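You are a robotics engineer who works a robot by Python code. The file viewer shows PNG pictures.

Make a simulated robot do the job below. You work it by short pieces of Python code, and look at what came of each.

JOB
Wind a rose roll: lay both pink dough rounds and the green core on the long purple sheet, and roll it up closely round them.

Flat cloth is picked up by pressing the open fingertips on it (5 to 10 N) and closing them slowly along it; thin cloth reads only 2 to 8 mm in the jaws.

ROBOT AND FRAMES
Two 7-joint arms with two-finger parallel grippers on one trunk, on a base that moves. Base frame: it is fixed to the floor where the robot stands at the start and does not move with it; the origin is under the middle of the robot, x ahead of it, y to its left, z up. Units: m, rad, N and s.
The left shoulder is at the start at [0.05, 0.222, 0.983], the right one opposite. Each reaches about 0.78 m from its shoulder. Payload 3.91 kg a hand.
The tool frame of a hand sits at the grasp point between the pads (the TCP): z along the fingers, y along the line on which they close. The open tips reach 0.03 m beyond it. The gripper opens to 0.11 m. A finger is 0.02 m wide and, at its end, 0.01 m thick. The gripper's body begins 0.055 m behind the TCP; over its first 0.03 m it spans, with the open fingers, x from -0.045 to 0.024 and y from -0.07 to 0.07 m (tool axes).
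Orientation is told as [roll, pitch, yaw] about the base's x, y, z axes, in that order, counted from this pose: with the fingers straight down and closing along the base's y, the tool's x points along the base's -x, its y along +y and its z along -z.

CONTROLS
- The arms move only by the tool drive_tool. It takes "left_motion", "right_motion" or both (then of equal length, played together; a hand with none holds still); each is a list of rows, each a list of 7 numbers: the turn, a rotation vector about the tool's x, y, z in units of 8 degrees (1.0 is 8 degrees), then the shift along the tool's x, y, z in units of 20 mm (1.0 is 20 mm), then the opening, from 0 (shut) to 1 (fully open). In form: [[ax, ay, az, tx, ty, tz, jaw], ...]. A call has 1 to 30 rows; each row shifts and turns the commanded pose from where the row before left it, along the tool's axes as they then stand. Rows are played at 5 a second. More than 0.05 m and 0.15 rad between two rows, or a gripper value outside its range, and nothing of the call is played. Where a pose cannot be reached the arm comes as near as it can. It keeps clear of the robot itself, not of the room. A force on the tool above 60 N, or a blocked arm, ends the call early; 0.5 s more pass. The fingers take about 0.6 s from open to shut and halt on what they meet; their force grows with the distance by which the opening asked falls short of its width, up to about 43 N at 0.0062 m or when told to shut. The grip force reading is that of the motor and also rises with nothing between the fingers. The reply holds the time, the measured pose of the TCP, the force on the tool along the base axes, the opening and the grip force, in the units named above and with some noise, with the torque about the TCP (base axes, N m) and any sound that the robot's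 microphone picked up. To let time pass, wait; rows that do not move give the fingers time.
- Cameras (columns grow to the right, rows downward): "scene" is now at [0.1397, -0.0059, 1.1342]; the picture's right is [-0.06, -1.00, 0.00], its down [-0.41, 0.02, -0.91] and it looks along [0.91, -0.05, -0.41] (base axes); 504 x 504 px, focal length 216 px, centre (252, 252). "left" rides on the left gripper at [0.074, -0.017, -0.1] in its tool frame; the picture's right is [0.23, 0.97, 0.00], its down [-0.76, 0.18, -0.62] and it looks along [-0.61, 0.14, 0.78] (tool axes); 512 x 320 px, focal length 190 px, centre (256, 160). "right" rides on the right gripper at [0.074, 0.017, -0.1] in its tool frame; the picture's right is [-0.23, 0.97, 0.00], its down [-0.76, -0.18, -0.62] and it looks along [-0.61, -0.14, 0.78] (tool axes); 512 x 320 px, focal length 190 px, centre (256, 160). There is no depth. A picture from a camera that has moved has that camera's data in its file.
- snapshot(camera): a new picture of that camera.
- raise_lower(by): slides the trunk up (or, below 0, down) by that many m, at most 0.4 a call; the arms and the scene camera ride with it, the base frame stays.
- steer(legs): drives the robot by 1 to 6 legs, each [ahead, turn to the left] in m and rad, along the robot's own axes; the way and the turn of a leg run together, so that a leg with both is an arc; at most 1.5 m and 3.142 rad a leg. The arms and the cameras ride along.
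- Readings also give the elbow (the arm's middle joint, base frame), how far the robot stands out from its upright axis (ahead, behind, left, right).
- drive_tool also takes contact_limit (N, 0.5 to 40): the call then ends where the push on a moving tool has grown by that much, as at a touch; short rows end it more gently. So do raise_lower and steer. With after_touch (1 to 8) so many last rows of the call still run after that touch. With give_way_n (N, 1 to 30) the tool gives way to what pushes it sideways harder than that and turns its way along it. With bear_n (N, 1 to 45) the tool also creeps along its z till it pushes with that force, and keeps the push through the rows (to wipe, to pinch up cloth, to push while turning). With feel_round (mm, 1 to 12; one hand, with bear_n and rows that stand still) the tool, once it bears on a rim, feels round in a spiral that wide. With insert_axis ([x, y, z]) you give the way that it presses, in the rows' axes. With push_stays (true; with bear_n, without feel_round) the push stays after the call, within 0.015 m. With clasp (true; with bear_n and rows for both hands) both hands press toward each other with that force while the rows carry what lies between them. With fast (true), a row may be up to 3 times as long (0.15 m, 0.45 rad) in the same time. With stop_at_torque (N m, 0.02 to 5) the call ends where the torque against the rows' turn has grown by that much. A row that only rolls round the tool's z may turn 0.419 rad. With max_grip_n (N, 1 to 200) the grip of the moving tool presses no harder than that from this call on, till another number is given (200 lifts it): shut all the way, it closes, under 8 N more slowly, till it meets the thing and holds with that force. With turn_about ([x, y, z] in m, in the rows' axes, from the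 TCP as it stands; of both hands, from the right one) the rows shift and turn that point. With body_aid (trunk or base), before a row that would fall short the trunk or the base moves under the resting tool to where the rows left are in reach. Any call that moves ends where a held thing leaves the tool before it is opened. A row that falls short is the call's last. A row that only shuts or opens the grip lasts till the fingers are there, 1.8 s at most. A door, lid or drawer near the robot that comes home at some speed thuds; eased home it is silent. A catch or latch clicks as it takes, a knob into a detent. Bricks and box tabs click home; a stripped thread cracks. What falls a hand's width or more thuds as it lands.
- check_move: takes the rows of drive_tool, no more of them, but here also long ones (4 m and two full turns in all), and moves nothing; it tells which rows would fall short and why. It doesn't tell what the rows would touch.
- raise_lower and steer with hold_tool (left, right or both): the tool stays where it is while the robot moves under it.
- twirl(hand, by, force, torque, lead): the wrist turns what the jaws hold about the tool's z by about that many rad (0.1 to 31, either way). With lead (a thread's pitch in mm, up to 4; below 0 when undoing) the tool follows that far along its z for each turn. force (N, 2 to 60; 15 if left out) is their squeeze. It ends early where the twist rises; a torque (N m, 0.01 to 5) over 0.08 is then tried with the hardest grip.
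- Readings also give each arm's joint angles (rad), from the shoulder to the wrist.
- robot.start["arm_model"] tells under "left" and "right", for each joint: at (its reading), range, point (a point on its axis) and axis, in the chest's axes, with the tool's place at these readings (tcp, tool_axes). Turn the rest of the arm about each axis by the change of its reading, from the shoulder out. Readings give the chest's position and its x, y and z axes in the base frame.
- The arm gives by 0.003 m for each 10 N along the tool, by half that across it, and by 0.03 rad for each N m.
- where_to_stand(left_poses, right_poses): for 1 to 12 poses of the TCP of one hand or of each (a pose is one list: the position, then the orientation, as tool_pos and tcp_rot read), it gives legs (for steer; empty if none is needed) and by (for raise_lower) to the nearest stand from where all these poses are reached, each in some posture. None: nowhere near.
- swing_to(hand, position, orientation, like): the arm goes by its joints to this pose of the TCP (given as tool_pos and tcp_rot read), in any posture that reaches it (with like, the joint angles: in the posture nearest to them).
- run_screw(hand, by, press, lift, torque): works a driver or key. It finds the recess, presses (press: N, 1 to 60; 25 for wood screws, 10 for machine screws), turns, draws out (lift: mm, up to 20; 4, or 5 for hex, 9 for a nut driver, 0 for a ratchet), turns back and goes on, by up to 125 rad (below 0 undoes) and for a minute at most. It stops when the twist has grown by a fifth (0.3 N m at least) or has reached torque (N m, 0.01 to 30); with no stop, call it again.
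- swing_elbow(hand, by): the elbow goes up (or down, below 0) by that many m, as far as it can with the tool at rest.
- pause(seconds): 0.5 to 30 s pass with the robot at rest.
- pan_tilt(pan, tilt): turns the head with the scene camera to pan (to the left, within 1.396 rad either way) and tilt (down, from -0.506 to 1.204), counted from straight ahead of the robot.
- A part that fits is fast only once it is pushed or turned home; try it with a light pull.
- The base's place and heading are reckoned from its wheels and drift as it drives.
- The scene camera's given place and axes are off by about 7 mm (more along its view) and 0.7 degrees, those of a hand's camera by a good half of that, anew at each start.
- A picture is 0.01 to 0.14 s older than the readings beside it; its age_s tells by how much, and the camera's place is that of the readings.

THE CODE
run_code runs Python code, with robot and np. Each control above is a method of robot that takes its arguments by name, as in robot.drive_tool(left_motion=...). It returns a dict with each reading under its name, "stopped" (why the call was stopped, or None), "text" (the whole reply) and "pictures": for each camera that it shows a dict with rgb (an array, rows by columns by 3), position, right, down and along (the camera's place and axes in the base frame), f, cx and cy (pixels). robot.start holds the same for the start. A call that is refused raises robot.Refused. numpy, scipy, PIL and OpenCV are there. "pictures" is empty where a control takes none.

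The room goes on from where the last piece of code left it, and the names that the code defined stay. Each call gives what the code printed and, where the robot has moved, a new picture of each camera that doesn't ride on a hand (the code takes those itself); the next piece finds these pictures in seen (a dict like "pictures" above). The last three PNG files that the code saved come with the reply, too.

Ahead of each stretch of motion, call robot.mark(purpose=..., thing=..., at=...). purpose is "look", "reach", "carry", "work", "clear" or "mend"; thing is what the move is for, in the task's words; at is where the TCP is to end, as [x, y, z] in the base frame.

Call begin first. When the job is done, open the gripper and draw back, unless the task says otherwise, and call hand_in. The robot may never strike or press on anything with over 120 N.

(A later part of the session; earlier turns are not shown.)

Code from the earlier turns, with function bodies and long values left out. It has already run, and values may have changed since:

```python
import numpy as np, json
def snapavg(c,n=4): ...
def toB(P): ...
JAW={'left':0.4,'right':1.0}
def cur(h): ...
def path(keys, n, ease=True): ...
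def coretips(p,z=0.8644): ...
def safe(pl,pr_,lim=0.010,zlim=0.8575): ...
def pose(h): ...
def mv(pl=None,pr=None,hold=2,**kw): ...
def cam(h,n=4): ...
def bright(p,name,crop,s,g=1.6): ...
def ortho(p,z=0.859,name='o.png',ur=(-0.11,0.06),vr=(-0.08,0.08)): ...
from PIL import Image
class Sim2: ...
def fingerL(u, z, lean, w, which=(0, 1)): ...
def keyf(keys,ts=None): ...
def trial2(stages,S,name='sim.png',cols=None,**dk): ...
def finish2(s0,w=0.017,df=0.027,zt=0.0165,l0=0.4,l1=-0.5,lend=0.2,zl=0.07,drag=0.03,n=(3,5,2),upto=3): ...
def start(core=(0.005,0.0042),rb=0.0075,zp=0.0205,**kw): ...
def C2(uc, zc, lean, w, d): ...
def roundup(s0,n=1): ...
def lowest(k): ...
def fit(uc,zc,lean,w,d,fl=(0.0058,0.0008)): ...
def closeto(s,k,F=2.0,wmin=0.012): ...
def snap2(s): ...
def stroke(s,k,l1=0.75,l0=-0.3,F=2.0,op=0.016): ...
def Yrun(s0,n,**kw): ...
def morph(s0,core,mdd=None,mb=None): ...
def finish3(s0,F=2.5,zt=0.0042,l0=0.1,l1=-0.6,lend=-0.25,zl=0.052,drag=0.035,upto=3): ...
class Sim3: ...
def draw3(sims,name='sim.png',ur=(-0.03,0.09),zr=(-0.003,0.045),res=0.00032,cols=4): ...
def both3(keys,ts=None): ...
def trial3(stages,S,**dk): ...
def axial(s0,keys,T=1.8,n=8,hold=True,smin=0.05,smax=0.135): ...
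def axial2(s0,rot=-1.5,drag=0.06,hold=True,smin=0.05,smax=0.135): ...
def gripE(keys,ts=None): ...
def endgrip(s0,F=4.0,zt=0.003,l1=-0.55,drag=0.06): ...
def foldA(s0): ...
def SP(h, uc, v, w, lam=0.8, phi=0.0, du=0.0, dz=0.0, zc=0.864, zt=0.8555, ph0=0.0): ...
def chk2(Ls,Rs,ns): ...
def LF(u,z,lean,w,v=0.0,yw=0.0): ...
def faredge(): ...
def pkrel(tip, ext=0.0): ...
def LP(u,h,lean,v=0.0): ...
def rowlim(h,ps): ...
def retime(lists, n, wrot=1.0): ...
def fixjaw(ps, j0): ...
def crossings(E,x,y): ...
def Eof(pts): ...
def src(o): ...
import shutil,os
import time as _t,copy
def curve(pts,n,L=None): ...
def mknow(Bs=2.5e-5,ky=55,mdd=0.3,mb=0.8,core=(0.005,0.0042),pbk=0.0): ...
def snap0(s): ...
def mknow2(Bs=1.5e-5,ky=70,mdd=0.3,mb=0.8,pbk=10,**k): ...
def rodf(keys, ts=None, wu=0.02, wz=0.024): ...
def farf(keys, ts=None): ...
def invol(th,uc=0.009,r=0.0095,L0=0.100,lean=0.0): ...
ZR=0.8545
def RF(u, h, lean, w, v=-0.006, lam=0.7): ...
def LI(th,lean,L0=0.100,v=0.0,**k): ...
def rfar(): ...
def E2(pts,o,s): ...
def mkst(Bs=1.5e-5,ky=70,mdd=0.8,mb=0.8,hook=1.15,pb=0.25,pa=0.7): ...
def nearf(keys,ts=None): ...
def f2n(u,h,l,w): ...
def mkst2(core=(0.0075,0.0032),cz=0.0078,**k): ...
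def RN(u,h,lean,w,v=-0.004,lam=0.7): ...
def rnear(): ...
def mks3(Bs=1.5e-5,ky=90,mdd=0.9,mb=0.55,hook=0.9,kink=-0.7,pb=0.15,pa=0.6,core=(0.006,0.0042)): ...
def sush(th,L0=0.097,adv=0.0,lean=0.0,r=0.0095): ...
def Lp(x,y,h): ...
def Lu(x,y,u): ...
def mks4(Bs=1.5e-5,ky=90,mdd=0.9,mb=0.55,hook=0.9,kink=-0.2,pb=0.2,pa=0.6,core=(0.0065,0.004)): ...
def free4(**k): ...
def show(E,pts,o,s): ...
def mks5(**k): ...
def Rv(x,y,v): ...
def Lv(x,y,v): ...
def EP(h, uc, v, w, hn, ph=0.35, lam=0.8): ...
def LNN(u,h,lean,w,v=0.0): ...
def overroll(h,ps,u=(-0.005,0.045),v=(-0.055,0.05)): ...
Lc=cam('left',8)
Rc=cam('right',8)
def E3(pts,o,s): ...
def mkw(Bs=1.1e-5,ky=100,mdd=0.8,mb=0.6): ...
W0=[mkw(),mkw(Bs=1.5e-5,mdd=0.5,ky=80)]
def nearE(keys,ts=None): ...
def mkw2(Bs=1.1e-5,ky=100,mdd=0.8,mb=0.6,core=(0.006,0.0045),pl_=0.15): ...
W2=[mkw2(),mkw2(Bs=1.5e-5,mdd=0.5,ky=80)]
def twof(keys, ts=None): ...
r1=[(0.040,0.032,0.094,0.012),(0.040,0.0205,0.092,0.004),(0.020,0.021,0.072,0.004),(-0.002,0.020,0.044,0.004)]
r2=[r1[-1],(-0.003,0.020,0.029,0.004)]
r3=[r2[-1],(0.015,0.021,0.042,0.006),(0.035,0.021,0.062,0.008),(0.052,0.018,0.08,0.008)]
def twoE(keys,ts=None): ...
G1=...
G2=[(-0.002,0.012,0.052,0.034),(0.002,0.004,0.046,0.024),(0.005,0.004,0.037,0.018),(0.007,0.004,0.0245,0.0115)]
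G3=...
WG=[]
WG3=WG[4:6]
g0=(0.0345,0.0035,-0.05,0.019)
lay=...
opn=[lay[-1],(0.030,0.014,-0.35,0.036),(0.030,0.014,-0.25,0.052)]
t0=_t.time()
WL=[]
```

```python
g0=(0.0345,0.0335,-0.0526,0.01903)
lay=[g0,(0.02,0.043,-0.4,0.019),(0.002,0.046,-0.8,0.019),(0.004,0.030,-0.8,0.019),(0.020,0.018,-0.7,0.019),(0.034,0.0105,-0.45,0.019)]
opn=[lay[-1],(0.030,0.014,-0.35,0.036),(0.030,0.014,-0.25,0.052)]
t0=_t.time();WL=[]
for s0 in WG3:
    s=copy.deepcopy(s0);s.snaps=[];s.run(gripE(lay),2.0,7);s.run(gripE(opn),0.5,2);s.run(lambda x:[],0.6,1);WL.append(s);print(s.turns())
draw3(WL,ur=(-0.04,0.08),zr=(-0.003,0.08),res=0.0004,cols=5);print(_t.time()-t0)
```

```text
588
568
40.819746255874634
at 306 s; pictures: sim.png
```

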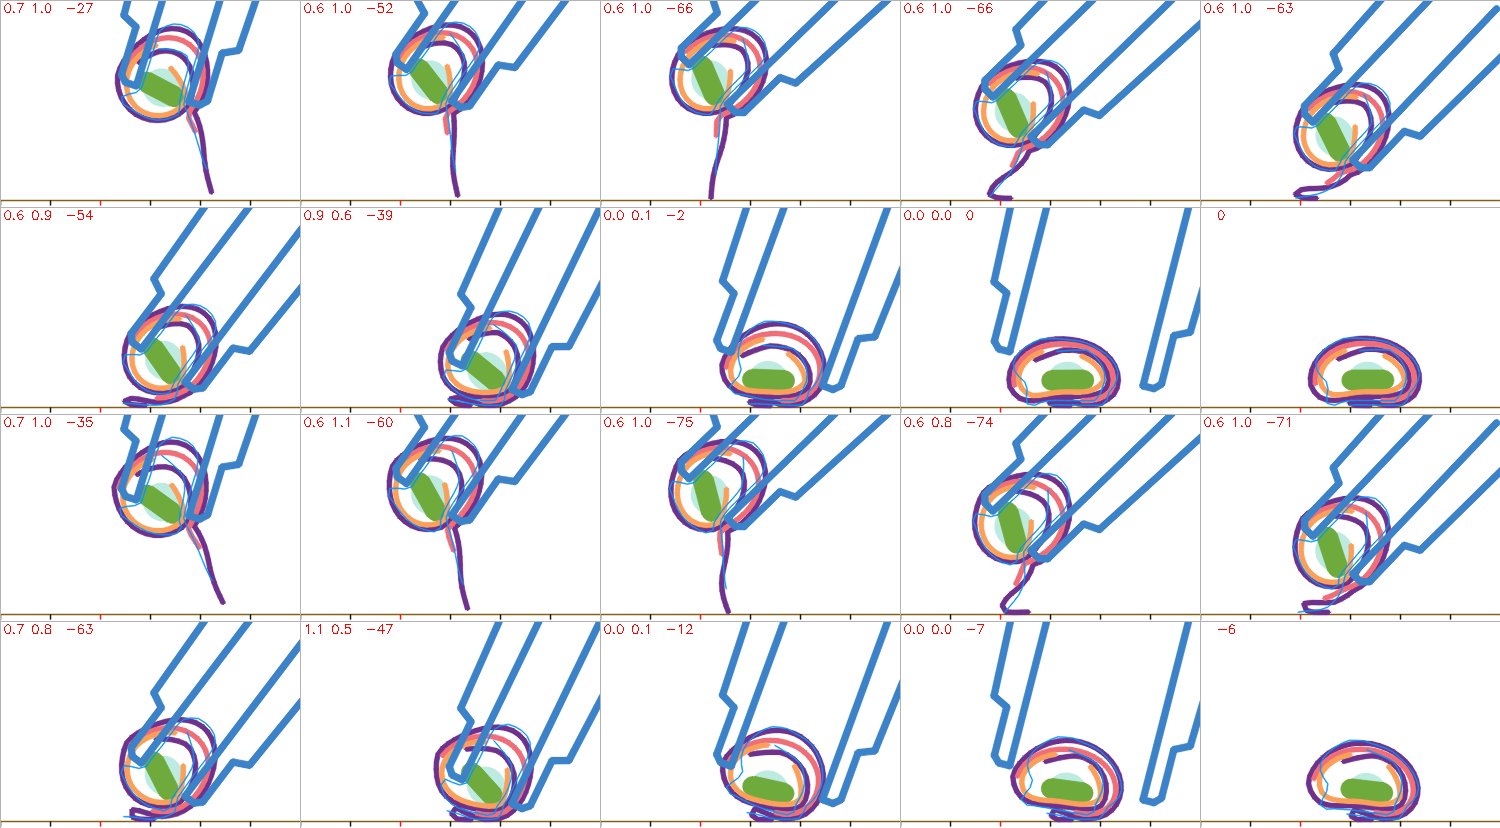

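```python
VL,VR=0.041,-0.044;DZ={'left':0.0007,'right':0.0}
def ET(h,un,hn,uf,hf,v=None,lam=0.78):
    v=(VL if h=='left' else VR) if v is None else v
    return SP(h,(un+uf)/2,v,np.hypot(uf-un,hf-hn),lam=lam,zt=ZR+DZ[h]+(hn+hf)/2,ph0=np.arctan2(hf-hn,uf-un))
def pads(h,w=None):
    p,Rm=pose(h);w=JAW[h]*0.11 if w is None else w
    q=[(toB(p+Rm@np.array([-0.009,s_*w/2,0.03]))-[0,0,ZR+DZ[h]]).round(4) for s_ in (-1,1)];return sorted([x.tolist() for x in q])
P_={}
for h,dv in (('left',0.005),('right',-0.005)):
    v0=VL if h=='left' else VR
    P_[h]=fixjaw(path([cur(h),ET(h,-0.004,0.013,0.058,0.024,v0+dv),ET(h,-0.002,0.004,0.056,0.010),ET(h,0.0005,0.0018,0.0515,0.004)],9),JAW[h])
pl,pr=P_['left'],P_['right']
print(rowlim('left',pl),rowlim('right',pr),[round(float(p[2])*0.11,4) for p in pl]);safe(pl,pr,lim=0.014,zlim=0.8545)
robot.mark(purpose='reach',thing='purple sheet: the two ends of the roll',at=[float(x) for x in pl[-1][0]])
res=mv(pl,pr,hold=2);print(pads('left'),pads('right'))
def both(name='c.png',g=1.6):
    global Lc,Rc
    Lc=cam('left',6);Rc=cam('right',6)
    bright(Lc,'l.png',(185,10,315,190),5,g);bright(Rc,'r.png',(197,5,327,185),5,g)
    im=Image.new('RGB',(1300,900));im.paste(Image.open('l.png'),(0,0));im.paste(Image.open('r.png'),(650,0));os.remove('l.png');os.remove('r.png');im.save(name)
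both()
ortho(Lc,0.864,'a.png',ur=(-0.02,0.10),vr=(-0.08,0.08))
ortho(Rc,0.864,'b.png',ur=(-0.02,0.10),vr=(-0.08,0.08))
```

```text
(np.float64(0.041), np.float64(0.0062)) (np.float64(0.041), np.float64(0.0063)) [0.056, 0.06, 0.06, 0.06, 0.06, 0.06, 0.06, 0.0549, 0.051]
clearance 0.0579 lowest 0.8552 every row is in reach
t 307.8 stopped None
left residual [ 0.001  -0.0001 -0.0006]
left F [-0.1  -0.07  1.01] w 0.0513
right residual [-0.0002  0.0015 -0.0005]
right F [ 0.1   0.15 -0.06] w 0.0511
pad edge [0.0004 0.0346 0.8631] tipL [0.026  0.0346 0.8642] tipR [ 0.0257 -0.0371  0.8636]
[[0.0008, 0.041, 0.0016], [0.0518, 0.0409, 0.0038]] [[0.0004, -0.0435, 0.0016], [0.0514, -0.0435, 0.0039]]
at 308 s; pictures: scene, c.png, a.png, b.png
```

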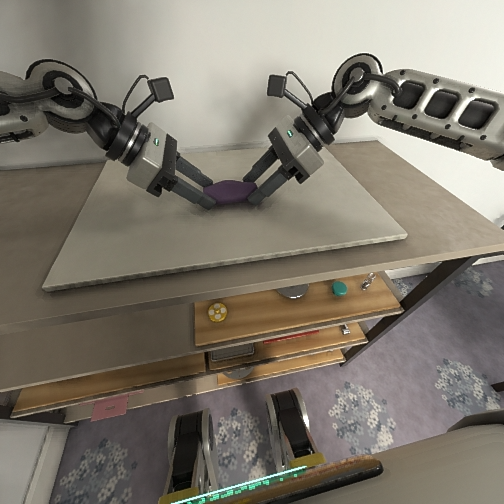

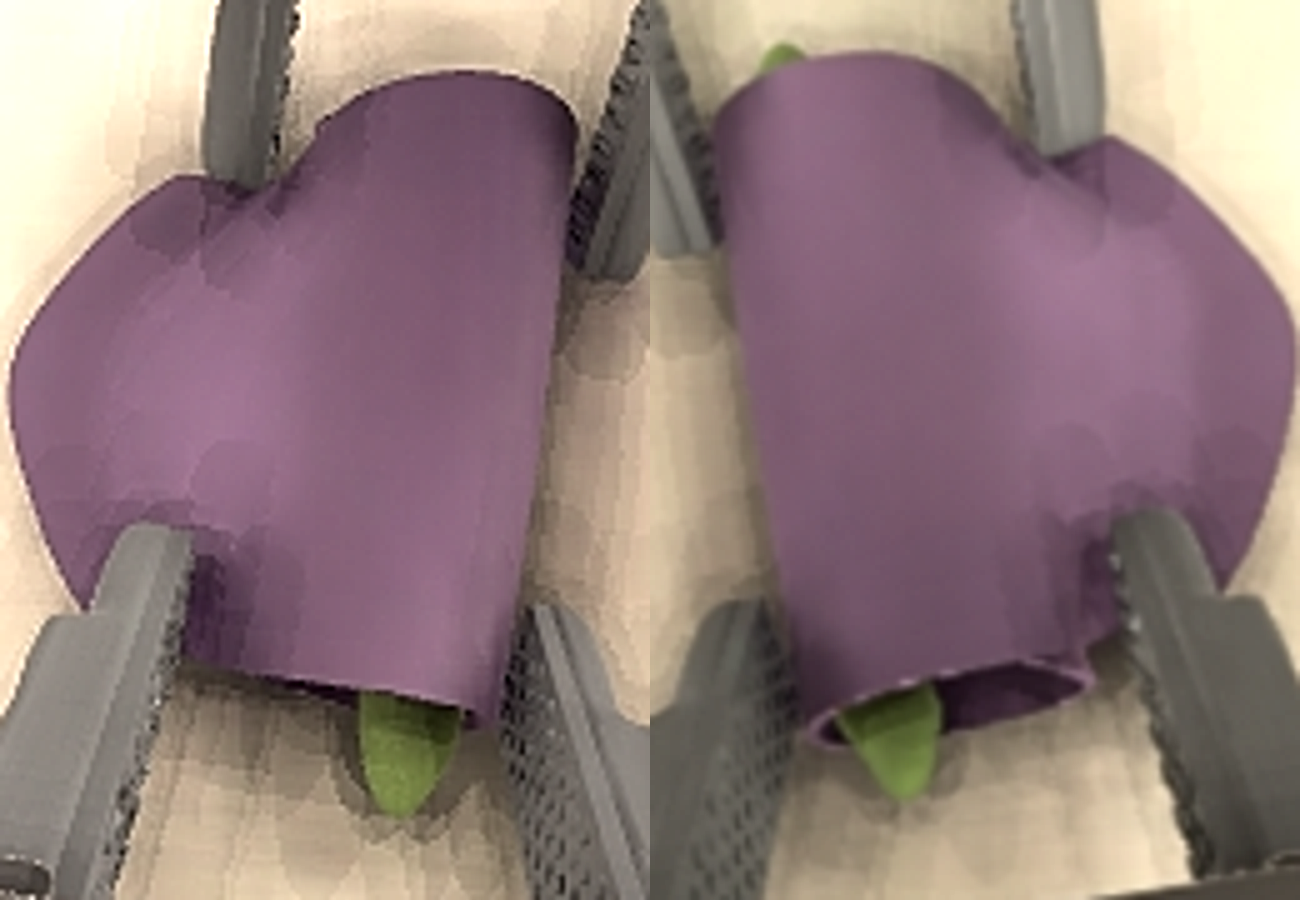

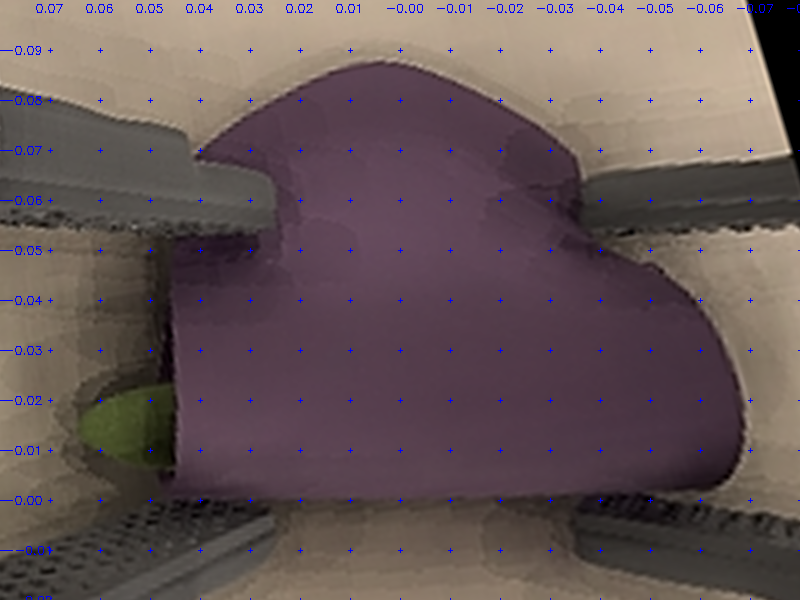

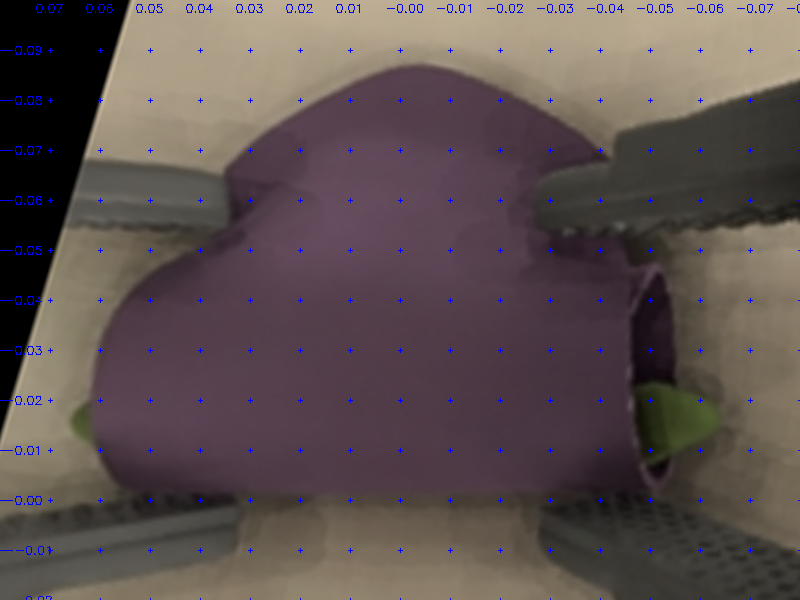

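```python
import inspect
both()
```

```text
at 308 s; pictures: c.png
```

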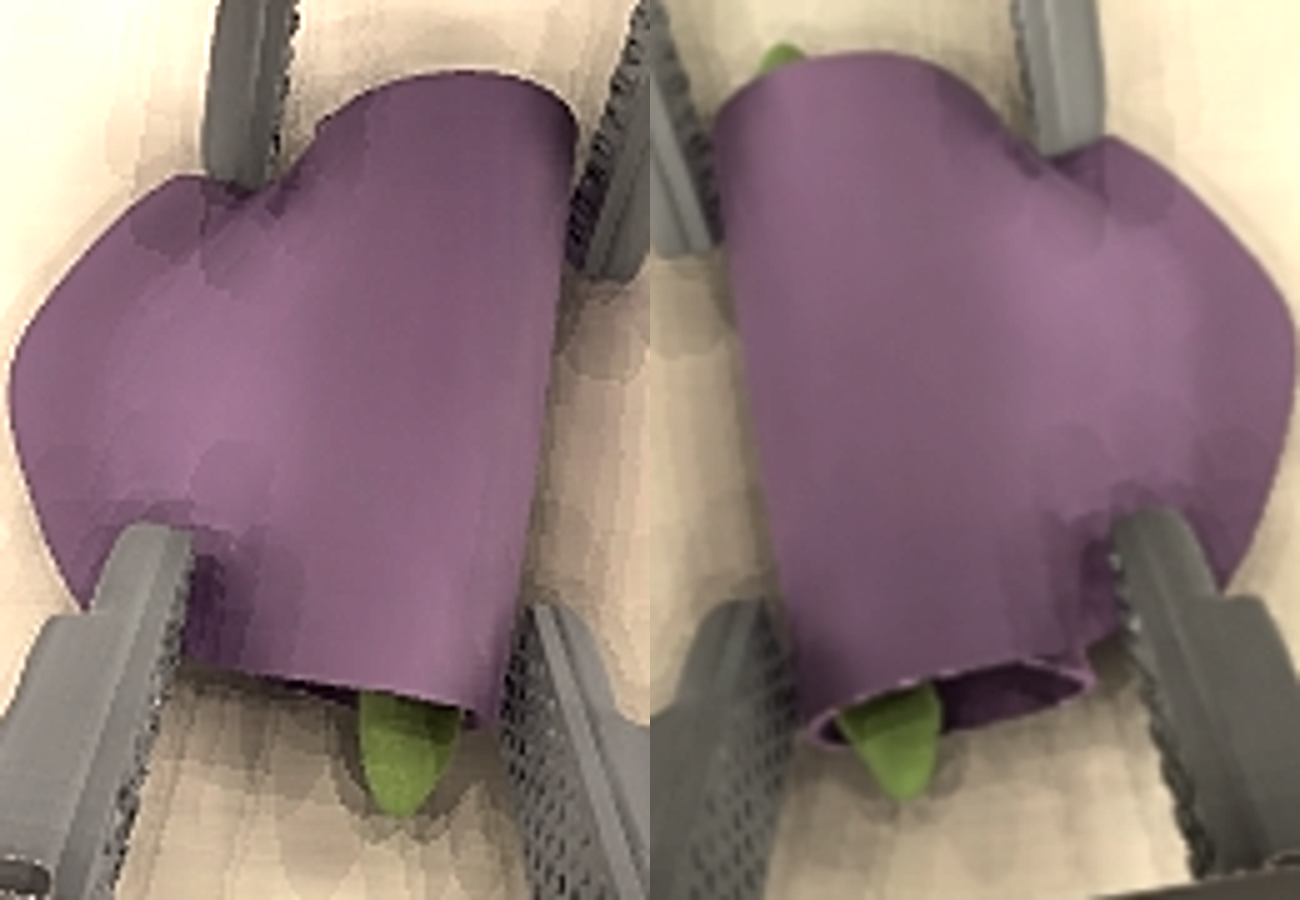

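```python
print(pads('left'),pads('right'))
def seqE(h,keys,step=0.004):
    keys=np.array(keys,float);w=np.hypot(keys[:,2]-keys[:,0],keys[:,3]-keys[:,1]);s=w[0]-w
    n=max(1,int(round(s[-1]/step)));out=[]
    for t in np.linspace(0,s[-1],n+1)[1:]:
        q=[np.interp(t,s,keys[:,i]) for i in range(4)];out.append(ET(h,*q))
    return out
kk=[(0.0005,0.0018,0.0515,0.004),(0.006,0.0015,0.0475,0.0035),(0.0135,0.003,0.046,0.0032)]
pl=seqE('left',kk,0.0037);pr_=seqE('right',kk,0.0037)
print(len(pl),[round(p[2]*0.11,4) for p in pl],rowlim('left',pl),rowlim('right',pr_))
safe(pl,pr_,0.005,0.8545)
robot.mark(purpose='reach',thing='the wound roll, by both its ends',at=[float(x) for x in pr_[-1][0]])
r=mv(pl,pr_,2,max_grip_n=6)
print(pads('left'),pads('right'))
both()
```

```text
[[0.0008, 0.041, 0.0016], [0.0518, 0.0409, 0.0038]] [[0.0004, -0.0435, 0.0016], [0.0514, -0.0435, 0.0039]]
5 [np.float64(0.0473), np.float64(0.0436), np.float64(0.0399), np.float64(0.0362), np.float64(0.0325)] (np.float64(0.02), np.float64(0.0018)) (np.float64(0.02), np.float64(0.0018))
clearance 0.058 lowest 0.8549 every row is in reach
t 309.4 stopped None
left residual [ 0.0003  0.0011 -0.0002]
left F [-0.44  0.08  1.08] w 0.0308
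right residual [-0.0006 -0.0006 -0.0011]
right F [-0.36 -0.04  0.13] w 0.0307
pad edge [0.0144 0.0349 0.8645] tipL [0.0298 0.0349 0.8646] tipR [ 0.0295 -0.0378  0.8636]
[[0.0136, 0.0413, 0.003], [0.0461, 0.0413, 0.0031]] [[0.0133, -0.0442, 0.0027], [0.0458, -0.0442, 0.0028]]
at 309 s; pictures: scene, c.png
```

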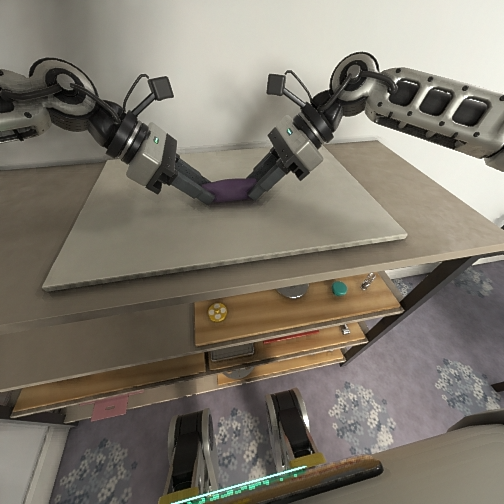

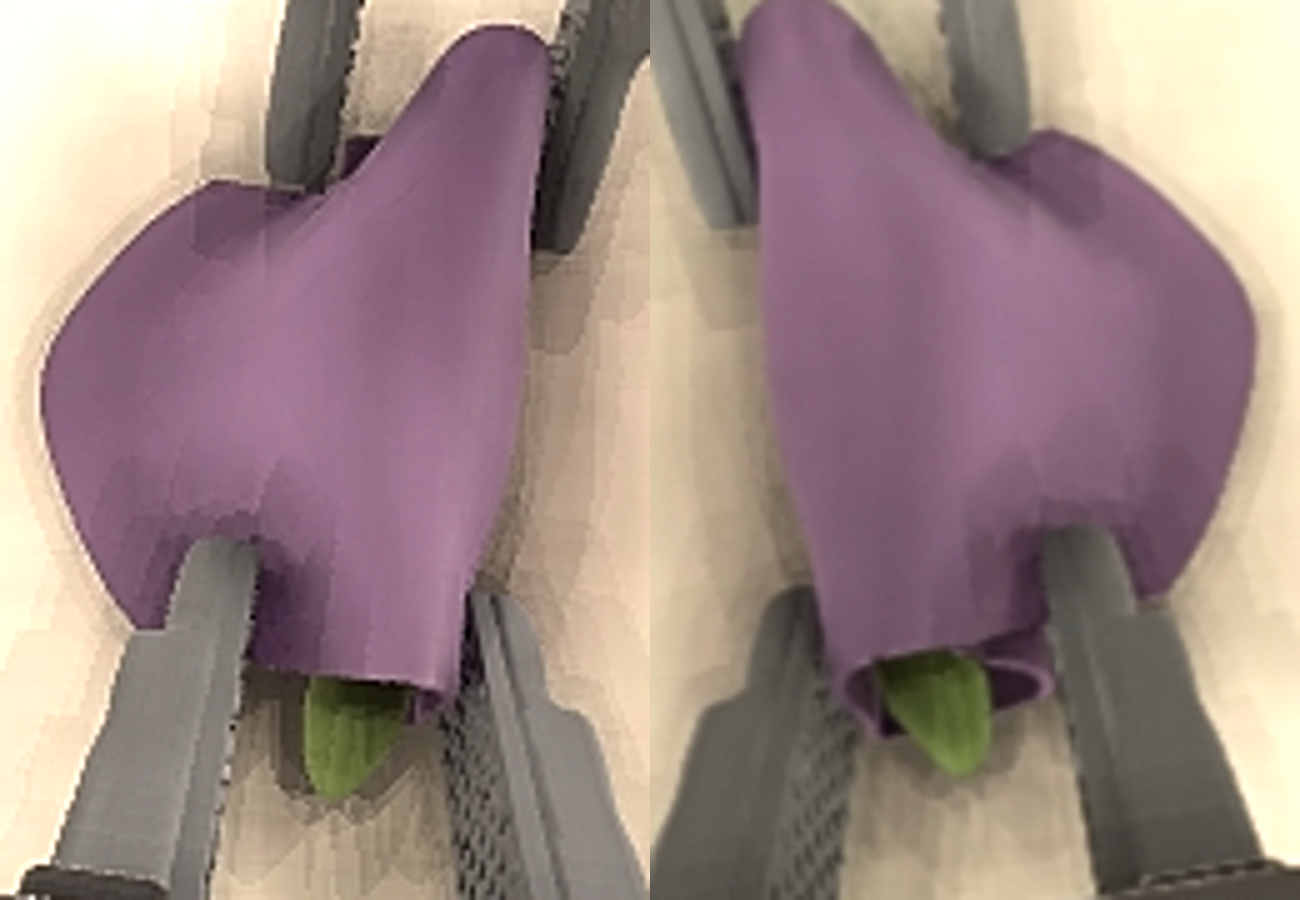

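```python
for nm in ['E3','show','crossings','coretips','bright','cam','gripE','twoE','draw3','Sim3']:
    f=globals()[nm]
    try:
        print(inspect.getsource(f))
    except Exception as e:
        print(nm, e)
bright(Lc,'l2.png',(215,100,305,180),12,1.7);bright(Rc,'r2.png',(207,95,297,175),12,1.7)
```

```text
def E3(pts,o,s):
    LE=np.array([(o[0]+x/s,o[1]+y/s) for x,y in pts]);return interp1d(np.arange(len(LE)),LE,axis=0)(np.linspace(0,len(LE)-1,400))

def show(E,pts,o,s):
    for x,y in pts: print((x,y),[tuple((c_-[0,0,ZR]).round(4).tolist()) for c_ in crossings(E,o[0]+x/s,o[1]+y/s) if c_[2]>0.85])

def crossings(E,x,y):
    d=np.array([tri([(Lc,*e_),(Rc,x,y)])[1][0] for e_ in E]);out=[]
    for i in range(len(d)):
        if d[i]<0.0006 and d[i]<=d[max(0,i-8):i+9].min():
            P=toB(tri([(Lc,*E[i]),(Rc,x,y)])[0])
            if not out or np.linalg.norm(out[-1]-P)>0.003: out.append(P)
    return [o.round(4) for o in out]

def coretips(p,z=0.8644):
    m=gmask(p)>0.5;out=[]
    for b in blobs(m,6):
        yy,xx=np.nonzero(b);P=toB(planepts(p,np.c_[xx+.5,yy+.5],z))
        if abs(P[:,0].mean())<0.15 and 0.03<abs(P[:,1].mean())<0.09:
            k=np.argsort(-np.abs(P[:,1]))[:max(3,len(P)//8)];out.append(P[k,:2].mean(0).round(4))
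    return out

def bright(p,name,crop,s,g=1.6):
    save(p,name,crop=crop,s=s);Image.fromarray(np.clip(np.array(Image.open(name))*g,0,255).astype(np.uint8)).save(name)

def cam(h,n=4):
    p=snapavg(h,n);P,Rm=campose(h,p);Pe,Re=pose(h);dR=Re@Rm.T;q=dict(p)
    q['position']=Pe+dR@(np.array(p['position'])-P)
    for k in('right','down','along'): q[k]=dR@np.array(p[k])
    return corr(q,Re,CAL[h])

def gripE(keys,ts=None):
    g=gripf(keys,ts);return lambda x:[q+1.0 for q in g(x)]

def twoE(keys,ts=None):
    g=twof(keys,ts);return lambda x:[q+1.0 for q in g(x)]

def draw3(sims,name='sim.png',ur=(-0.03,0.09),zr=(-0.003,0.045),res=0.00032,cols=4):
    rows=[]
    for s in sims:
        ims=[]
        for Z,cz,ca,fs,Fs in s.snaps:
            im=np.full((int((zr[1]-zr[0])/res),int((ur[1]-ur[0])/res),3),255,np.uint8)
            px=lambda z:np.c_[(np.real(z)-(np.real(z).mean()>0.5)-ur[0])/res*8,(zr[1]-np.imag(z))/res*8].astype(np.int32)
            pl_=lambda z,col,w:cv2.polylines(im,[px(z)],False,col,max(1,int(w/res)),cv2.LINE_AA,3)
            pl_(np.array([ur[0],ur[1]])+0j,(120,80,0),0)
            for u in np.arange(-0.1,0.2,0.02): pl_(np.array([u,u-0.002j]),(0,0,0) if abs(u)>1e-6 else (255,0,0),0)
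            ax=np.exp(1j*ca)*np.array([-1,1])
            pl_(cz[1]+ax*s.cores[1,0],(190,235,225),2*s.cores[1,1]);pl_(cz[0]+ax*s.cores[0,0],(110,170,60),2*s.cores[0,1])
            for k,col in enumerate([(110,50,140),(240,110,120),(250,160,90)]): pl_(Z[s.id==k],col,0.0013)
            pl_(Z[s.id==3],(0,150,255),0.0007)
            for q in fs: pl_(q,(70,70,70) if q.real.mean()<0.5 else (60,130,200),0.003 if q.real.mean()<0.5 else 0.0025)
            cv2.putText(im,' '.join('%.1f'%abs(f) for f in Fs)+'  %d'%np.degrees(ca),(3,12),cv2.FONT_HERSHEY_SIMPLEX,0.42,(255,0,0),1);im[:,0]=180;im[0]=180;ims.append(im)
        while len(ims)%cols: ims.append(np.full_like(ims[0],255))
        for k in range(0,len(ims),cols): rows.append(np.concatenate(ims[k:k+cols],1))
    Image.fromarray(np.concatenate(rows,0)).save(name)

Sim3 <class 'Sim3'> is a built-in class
at 309 s; pictures: l2.png, r2.png
```

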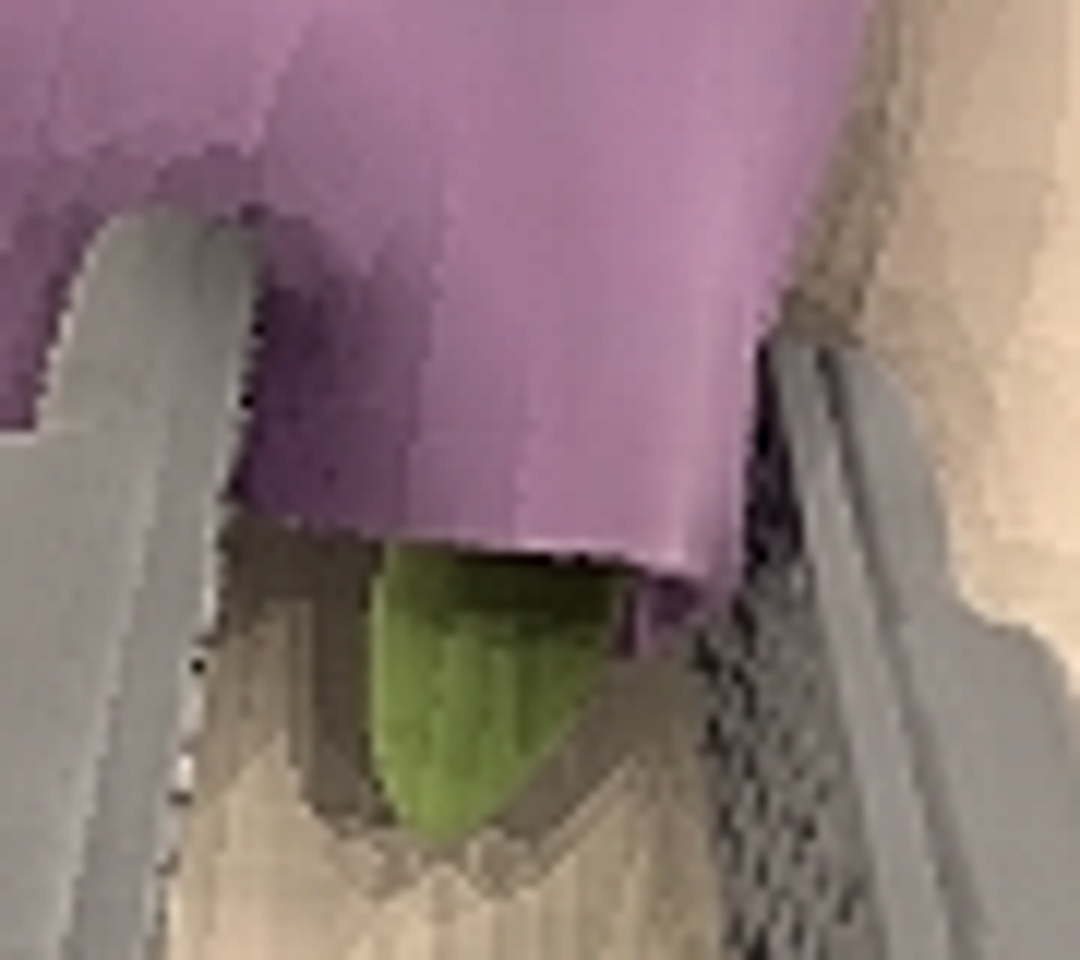

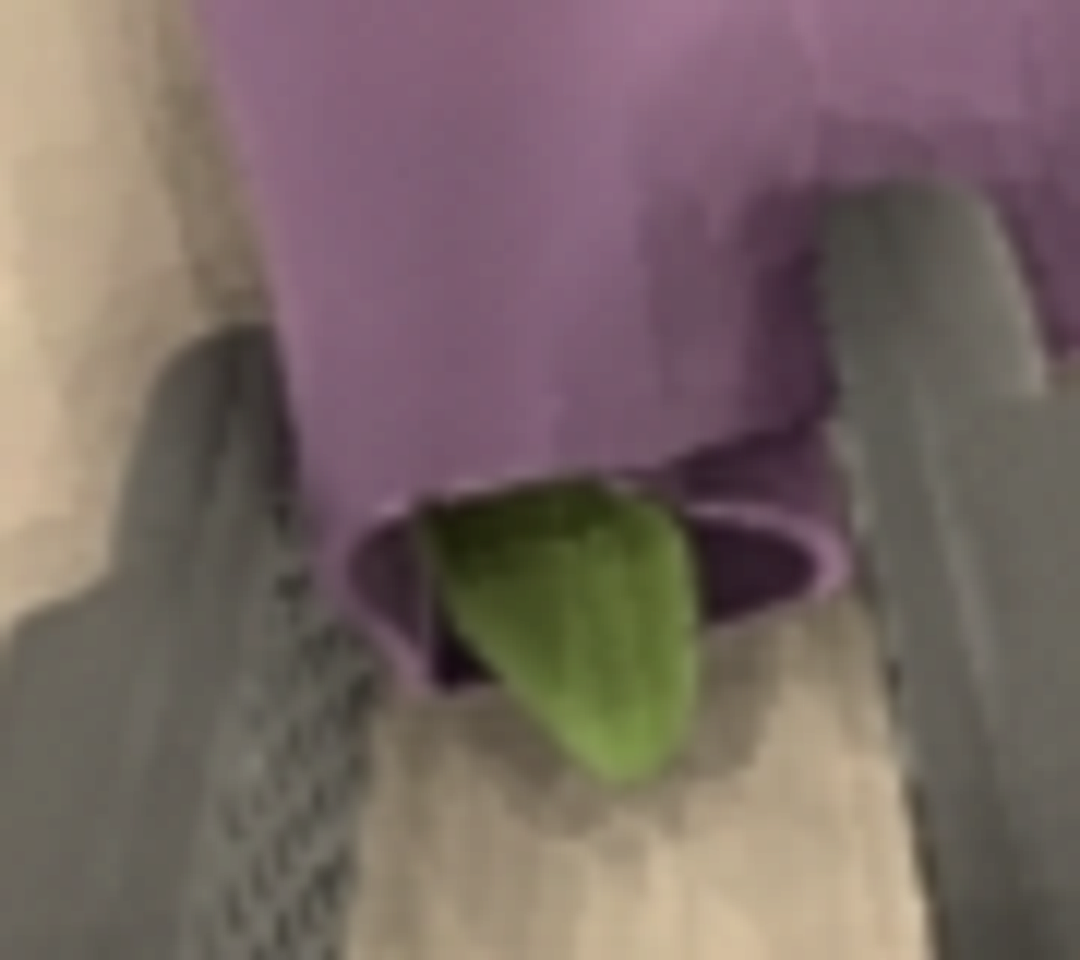

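```python
E=E3([(330,195),(370,140),(410,85),(450,42),(490,26),(530,33),(547,55),(545,120),(535,200)],(185,10),5)
show(E,[(410,660),(350,590),(340,560),(380,515),(450,488),(550,472),(620,485),(680,470),(800,430),(700,507),(790,520),(835,560),(800,597),(710,625)],(207,95),12)
E=E3([(240,515),(300,520),(400,535),(500,545),(600,555),(690,575),(725,600),(650,650)],(215,100),12)
show(E,[(745,60),(745,20),(790,0),(840,10),(880,55),(920,105),(960,148),(985,162)],(197-130,5),5)
print(coretips(Lc),coretips(Rc))
```

```text
(410, 660) [(0.0207, -0.0561, 0.0309)]
(350, 590) [(0.0183, -0.0519, 0.0321), (0.0155, -0.0497, 0.0228)]
(340, 560) [(0.0183, -0.0503, 0.033), (0.0174, -0.0496, 0.0301), (0.0155, -0.048, 0.0235), (0.0142, -0.0468, 0.0186), (0.0135, -0.0461, 0.0156)]
(380, 515) [(0.0217, -0.0494, 0.0372)]
(450, 488) [(0.0257, -0.0489, 0.0381)]
(550, 472) [(0.0308, -0.0487, 0.0361)]
(620, 485) [(0.0339, -0.0492, 0.0322)]
(680, 470) [(0.0368, -0.0477, 0.0271)]
(800, 430) [(0.0436, -0.0431, 0.0124)]
(700, 507) [(0.0374, -0.0493, 0.0238)]
(790, 520) [(0.0419, -0.0483, 0.0108)]
(835, 560) [(0.0441, -0.0496, 0.0022)]
(800, 597) [(0.0415, -0.0525, 0.0067)]
(710, 625) [(0.0364, -0.0553, 0.0187)]
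(745, 60) [(0.0172, 0.0472, 0.027)]
(745, 20) [(0.0194, 0.0479, 0.0324), (0.0188, 0.0504, 0.03)]
(790, 0) [(0.0264, 0.048, 0.0331)]
(840, 10) [(0.0328, 0.0479, 0.0295)]
(880, 55) [(0.0368, 0.0467, 0.0216)]
(920, 105) [(0.041, 0.0451, 0.0124)]
(960, 148) [(0.0456, 0.0436, 0.0029)]
(985, 162) []
[array([0.0289, 0.0611])] [array([ 0.029 , -0.0601])]
at 309 s; pictures: none, as the robot has not moved
```

```python
import linecache
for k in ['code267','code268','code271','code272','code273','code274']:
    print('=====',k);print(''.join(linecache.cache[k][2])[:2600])
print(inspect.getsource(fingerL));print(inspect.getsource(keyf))
draw3(WG3,'a.png',ur=(-0.02,0.10),zr=(-0.003,0.055))
draw3(WL,'b.png',ur=(-0.04,0.08),zr=(-0.003,0.08),res=0.0004,cols=5)
```

```text
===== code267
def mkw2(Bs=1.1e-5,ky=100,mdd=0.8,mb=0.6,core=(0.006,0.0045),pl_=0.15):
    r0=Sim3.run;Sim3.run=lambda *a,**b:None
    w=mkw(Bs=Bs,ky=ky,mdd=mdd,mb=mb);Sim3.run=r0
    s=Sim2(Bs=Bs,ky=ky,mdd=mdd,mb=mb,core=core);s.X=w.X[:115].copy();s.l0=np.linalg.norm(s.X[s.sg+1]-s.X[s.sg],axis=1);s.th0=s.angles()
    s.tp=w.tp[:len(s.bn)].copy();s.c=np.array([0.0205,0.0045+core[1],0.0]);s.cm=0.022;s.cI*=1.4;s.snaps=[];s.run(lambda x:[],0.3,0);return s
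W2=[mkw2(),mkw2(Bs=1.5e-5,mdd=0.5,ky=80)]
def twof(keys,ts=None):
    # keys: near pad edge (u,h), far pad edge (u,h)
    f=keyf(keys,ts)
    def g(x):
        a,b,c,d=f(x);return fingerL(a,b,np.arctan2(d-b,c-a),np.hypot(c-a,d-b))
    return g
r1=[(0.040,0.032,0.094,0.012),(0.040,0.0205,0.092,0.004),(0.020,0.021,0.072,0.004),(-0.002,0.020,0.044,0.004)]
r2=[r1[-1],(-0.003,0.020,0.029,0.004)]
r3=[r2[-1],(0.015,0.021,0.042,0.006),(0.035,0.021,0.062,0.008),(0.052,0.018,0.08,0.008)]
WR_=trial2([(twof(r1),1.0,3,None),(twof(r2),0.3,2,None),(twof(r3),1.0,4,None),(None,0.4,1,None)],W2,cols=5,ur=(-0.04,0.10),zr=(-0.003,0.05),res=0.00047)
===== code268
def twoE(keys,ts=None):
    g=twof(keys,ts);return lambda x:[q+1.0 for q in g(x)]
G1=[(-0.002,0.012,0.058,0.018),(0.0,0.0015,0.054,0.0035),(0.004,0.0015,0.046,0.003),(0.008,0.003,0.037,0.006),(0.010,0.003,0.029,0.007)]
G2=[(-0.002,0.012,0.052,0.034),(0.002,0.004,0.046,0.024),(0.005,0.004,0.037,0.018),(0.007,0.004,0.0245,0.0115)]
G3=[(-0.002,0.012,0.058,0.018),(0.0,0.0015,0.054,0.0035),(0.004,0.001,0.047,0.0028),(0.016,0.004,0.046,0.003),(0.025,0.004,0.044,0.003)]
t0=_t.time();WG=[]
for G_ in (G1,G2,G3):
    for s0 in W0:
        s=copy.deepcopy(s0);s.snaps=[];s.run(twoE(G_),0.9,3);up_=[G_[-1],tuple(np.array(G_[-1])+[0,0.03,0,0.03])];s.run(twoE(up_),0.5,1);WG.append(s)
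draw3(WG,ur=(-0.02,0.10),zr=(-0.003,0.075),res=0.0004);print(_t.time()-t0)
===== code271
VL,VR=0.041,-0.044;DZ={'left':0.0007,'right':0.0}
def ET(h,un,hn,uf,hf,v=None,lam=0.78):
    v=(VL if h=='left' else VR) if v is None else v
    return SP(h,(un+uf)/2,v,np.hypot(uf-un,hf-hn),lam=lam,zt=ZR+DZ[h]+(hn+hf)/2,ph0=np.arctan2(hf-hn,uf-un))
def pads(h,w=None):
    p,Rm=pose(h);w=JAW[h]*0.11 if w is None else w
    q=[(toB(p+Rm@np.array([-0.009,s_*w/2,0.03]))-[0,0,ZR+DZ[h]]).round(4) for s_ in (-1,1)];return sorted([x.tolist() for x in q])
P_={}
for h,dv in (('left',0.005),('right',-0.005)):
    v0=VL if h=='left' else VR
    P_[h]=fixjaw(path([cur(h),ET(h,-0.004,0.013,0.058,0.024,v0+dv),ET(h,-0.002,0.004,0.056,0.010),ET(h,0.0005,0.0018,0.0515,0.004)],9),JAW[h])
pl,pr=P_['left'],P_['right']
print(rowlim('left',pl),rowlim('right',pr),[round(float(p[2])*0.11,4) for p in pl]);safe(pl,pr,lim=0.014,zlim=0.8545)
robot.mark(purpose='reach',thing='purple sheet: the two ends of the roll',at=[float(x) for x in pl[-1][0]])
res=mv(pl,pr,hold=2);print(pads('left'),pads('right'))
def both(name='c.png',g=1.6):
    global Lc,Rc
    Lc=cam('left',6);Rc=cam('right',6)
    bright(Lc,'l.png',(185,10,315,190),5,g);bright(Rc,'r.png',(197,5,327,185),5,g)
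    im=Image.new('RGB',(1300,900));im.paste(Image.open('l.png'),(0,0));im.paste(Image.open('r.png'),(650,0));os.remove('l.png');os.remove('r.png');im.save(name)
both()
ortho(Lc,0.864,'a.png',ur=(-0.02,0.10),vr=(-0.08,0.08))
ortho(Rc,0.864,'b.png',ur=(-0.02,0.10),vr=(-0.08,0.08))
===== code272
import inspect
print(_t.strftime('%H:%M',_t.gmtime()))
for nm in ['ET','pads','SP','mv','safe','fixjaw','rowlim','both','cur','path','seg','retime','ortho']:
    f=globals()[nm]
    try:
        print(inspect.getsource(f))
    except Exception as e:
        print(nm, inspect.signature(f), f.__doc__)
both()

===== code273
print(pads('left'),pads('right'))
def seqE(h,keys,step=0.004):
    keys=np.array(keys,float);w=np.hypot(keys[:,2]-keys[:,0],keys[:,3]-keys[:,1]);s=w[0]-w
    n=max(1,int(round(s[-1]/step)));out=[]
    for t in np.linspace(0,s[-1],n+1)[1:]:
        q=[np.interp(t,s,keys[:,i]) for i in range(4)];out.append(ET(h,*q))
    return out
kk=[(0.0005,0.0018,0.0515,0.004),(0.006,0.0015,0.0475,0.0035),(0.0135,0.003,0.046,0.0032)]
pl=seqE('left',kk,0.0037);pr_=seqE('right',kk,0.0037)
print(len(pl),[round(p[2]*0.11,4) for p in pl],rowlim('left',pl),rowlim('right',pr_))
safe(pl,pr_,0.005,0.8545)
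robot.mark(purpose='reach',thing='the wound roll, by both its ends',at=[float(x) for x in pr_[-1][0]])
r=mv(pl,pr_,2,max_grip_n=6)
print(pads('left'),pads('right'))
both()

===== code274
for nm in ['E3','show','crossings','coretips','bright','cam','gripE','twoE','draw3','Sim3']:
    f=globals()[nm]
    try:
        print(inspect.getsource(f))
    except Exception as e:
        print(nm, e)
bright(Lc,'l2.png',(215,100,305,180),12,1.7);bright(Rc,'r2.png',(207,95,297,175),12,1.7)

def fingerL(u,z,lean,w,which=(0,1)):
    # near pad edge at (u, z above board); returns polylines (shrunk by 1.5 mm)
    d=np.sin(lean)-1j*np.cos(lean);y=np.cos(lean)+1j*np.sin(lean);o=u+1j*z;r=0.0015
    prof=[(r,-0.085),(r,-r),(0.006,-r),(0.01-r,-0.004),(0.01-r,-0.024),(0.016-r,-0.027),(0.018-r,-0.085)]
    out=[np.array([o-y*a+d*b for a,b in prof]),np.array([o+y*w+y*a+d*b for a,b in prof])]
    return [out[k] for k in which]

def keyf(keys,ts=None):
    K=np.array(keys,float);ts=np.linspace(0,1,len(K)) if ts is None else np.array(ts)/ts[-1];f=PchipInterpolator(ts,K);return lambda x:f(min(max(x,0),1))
at 309 s; pictures: a.png, b.png
```

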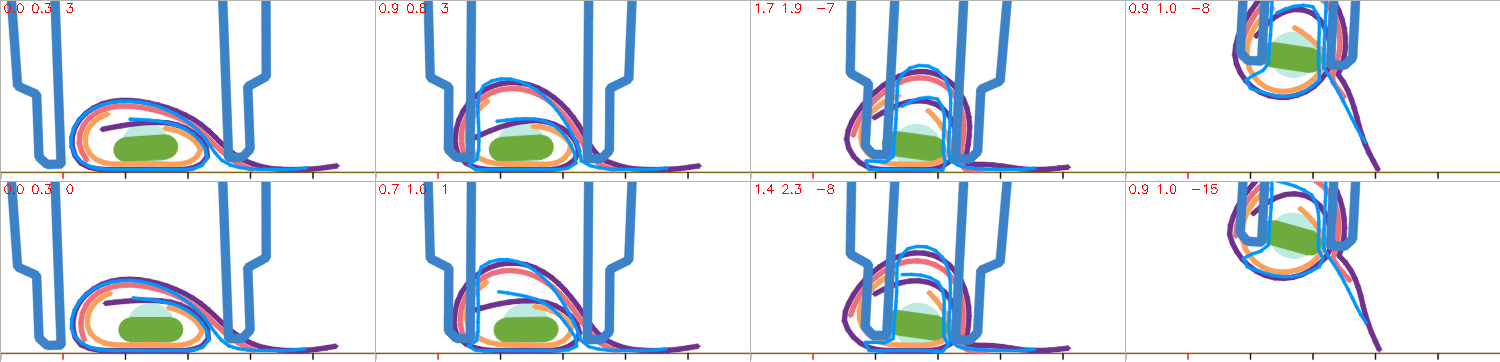

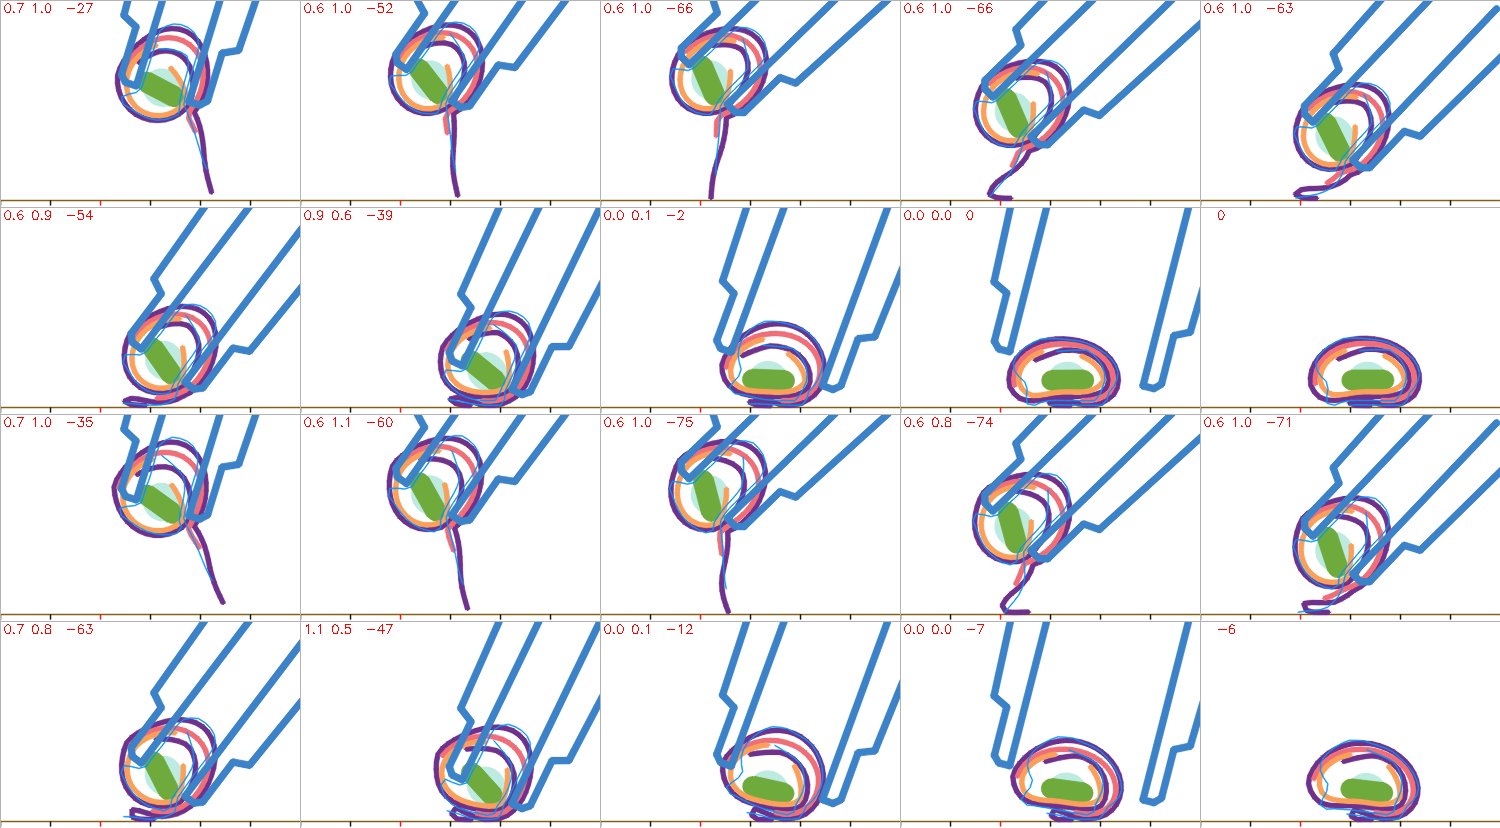

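```python
kr=[(0.0135,0.003,0.046,0.0032),(0.019,0.004,0.0455,0.003),(0.026,0.004,0.0448,0.003)]
kl=[(0.0135,0.003,0.046,0.0032),(0.0185,0.004,0.045,0.003),(0.025,0.004,0.0438,0.003)]
pl=seqE('left',kl,0.0034);pr_=seqE('right',kr,0.0034)
print(len(pl),[round(p[2]*0.11,4) for p in pl],[round(p[2]*0.11,4) for p in pr_],rowlim('left',pl),rowlim('right',pr_))
safe(pl,pr_,0.005,0.8545)
robot.mark(purpose='reach',thing='the wound roll, by both its ends',at=[float(x) for x in pr_[-1][0]])
r=mv(pl,pr_,3,max_grip_n=4)
print(pads('left'),pads('right'))
print({k:v for k,v in r.items() if 'grip' in k})
both()
```

```text
4 [np.float64(0.0291), np.float64(0.0257), np.float64(0.0222), np.float64(0.0188)] [np.float64(0.0291), np.float64(0.0257), np.float64(0.0222), np.float64(0.0188)] (np.float64(0.022), np.float64(0.0018)) (np.float64(0.022), np.float64(0.0023))
clearance 0.058 lowest 0.8563 every row is in reach
t 311.6 stopped None
left residual [-0.0011  0.0001  0.0007]
left F [-0.49 -0.21  1.33] w 0.019
right residual [ 0.0002  0.0002 -0.    ]
right F [0.25 0.14 2.1 ] w 0.0186
pad edge [0.0249 0.0346 0.8658] tipL [0.0344 0.0346 0.8653] tipR [ 0.0358 -0.0375  0.8643]
[[0.0247, 0.041, 0.0042], [0.0435, 0.041, 0.0033]] [[0.0261, -0.0439, 0.004], [0.0449, -0.0439, 0.003]]
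{'left_gripper_force': 1.5, 'right_gripper_force': 2.4}
at 312 s; pictures: scene, c.png
```

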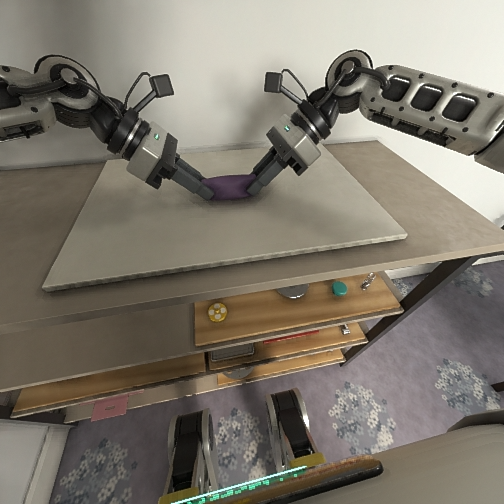

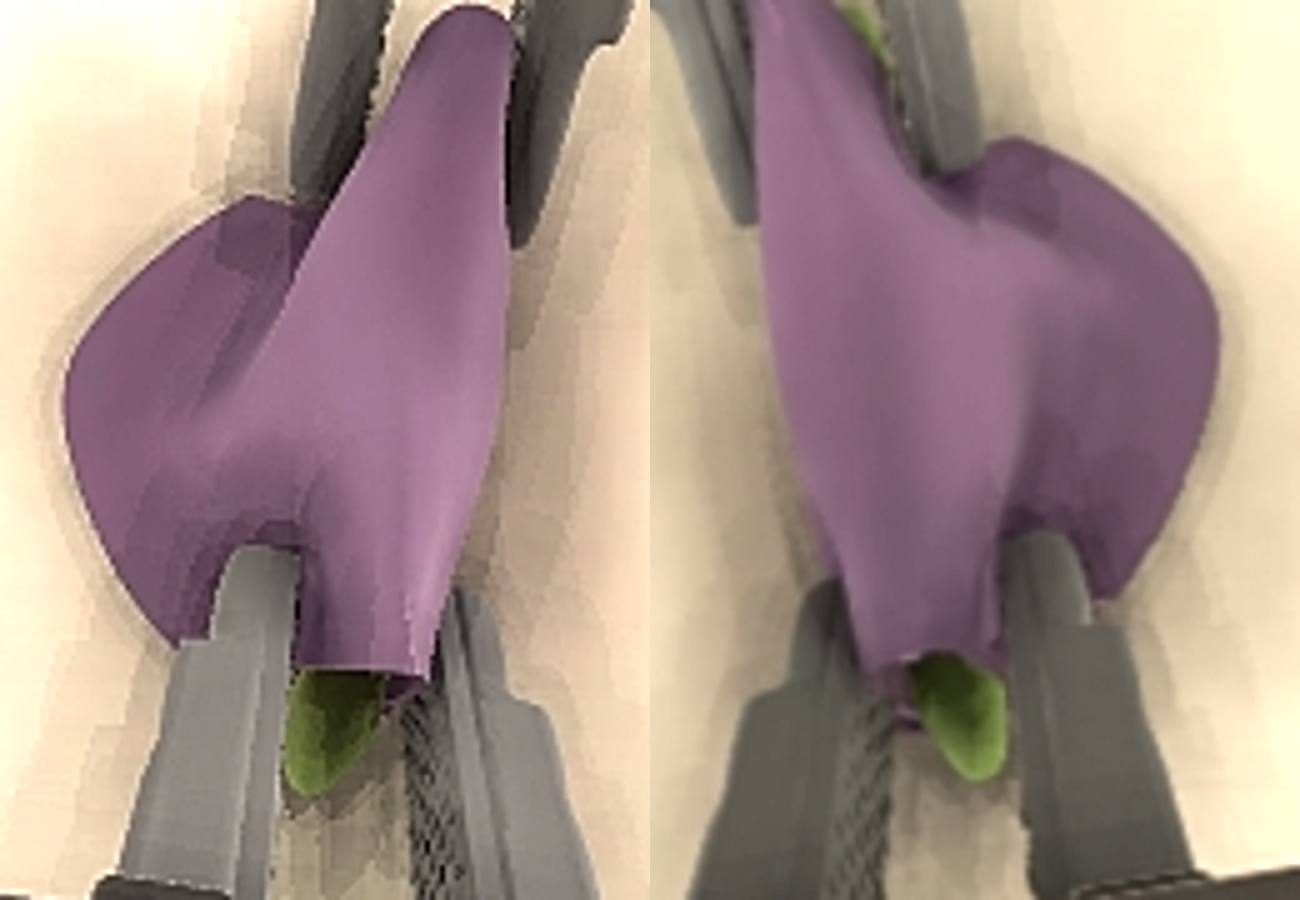

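```python
bright(Lc,'l2.png',(220,105,295,180),13,1.8);bright(Rc,'r2.png',(212,100,287,175),13,1.8)
print(coretips(Lc),coretips(Rc))
S_=snapavg('scene',6);bright(S_,'s.png',(185,160,285,220),12,1.5)
```

```text
[array([0.0375, 0.0609])] [array([0.0398, 0.0676]), array([ 0.0383, -0.0613])]
at 312 s; pictures: l2.png, r2.png, s.png
```

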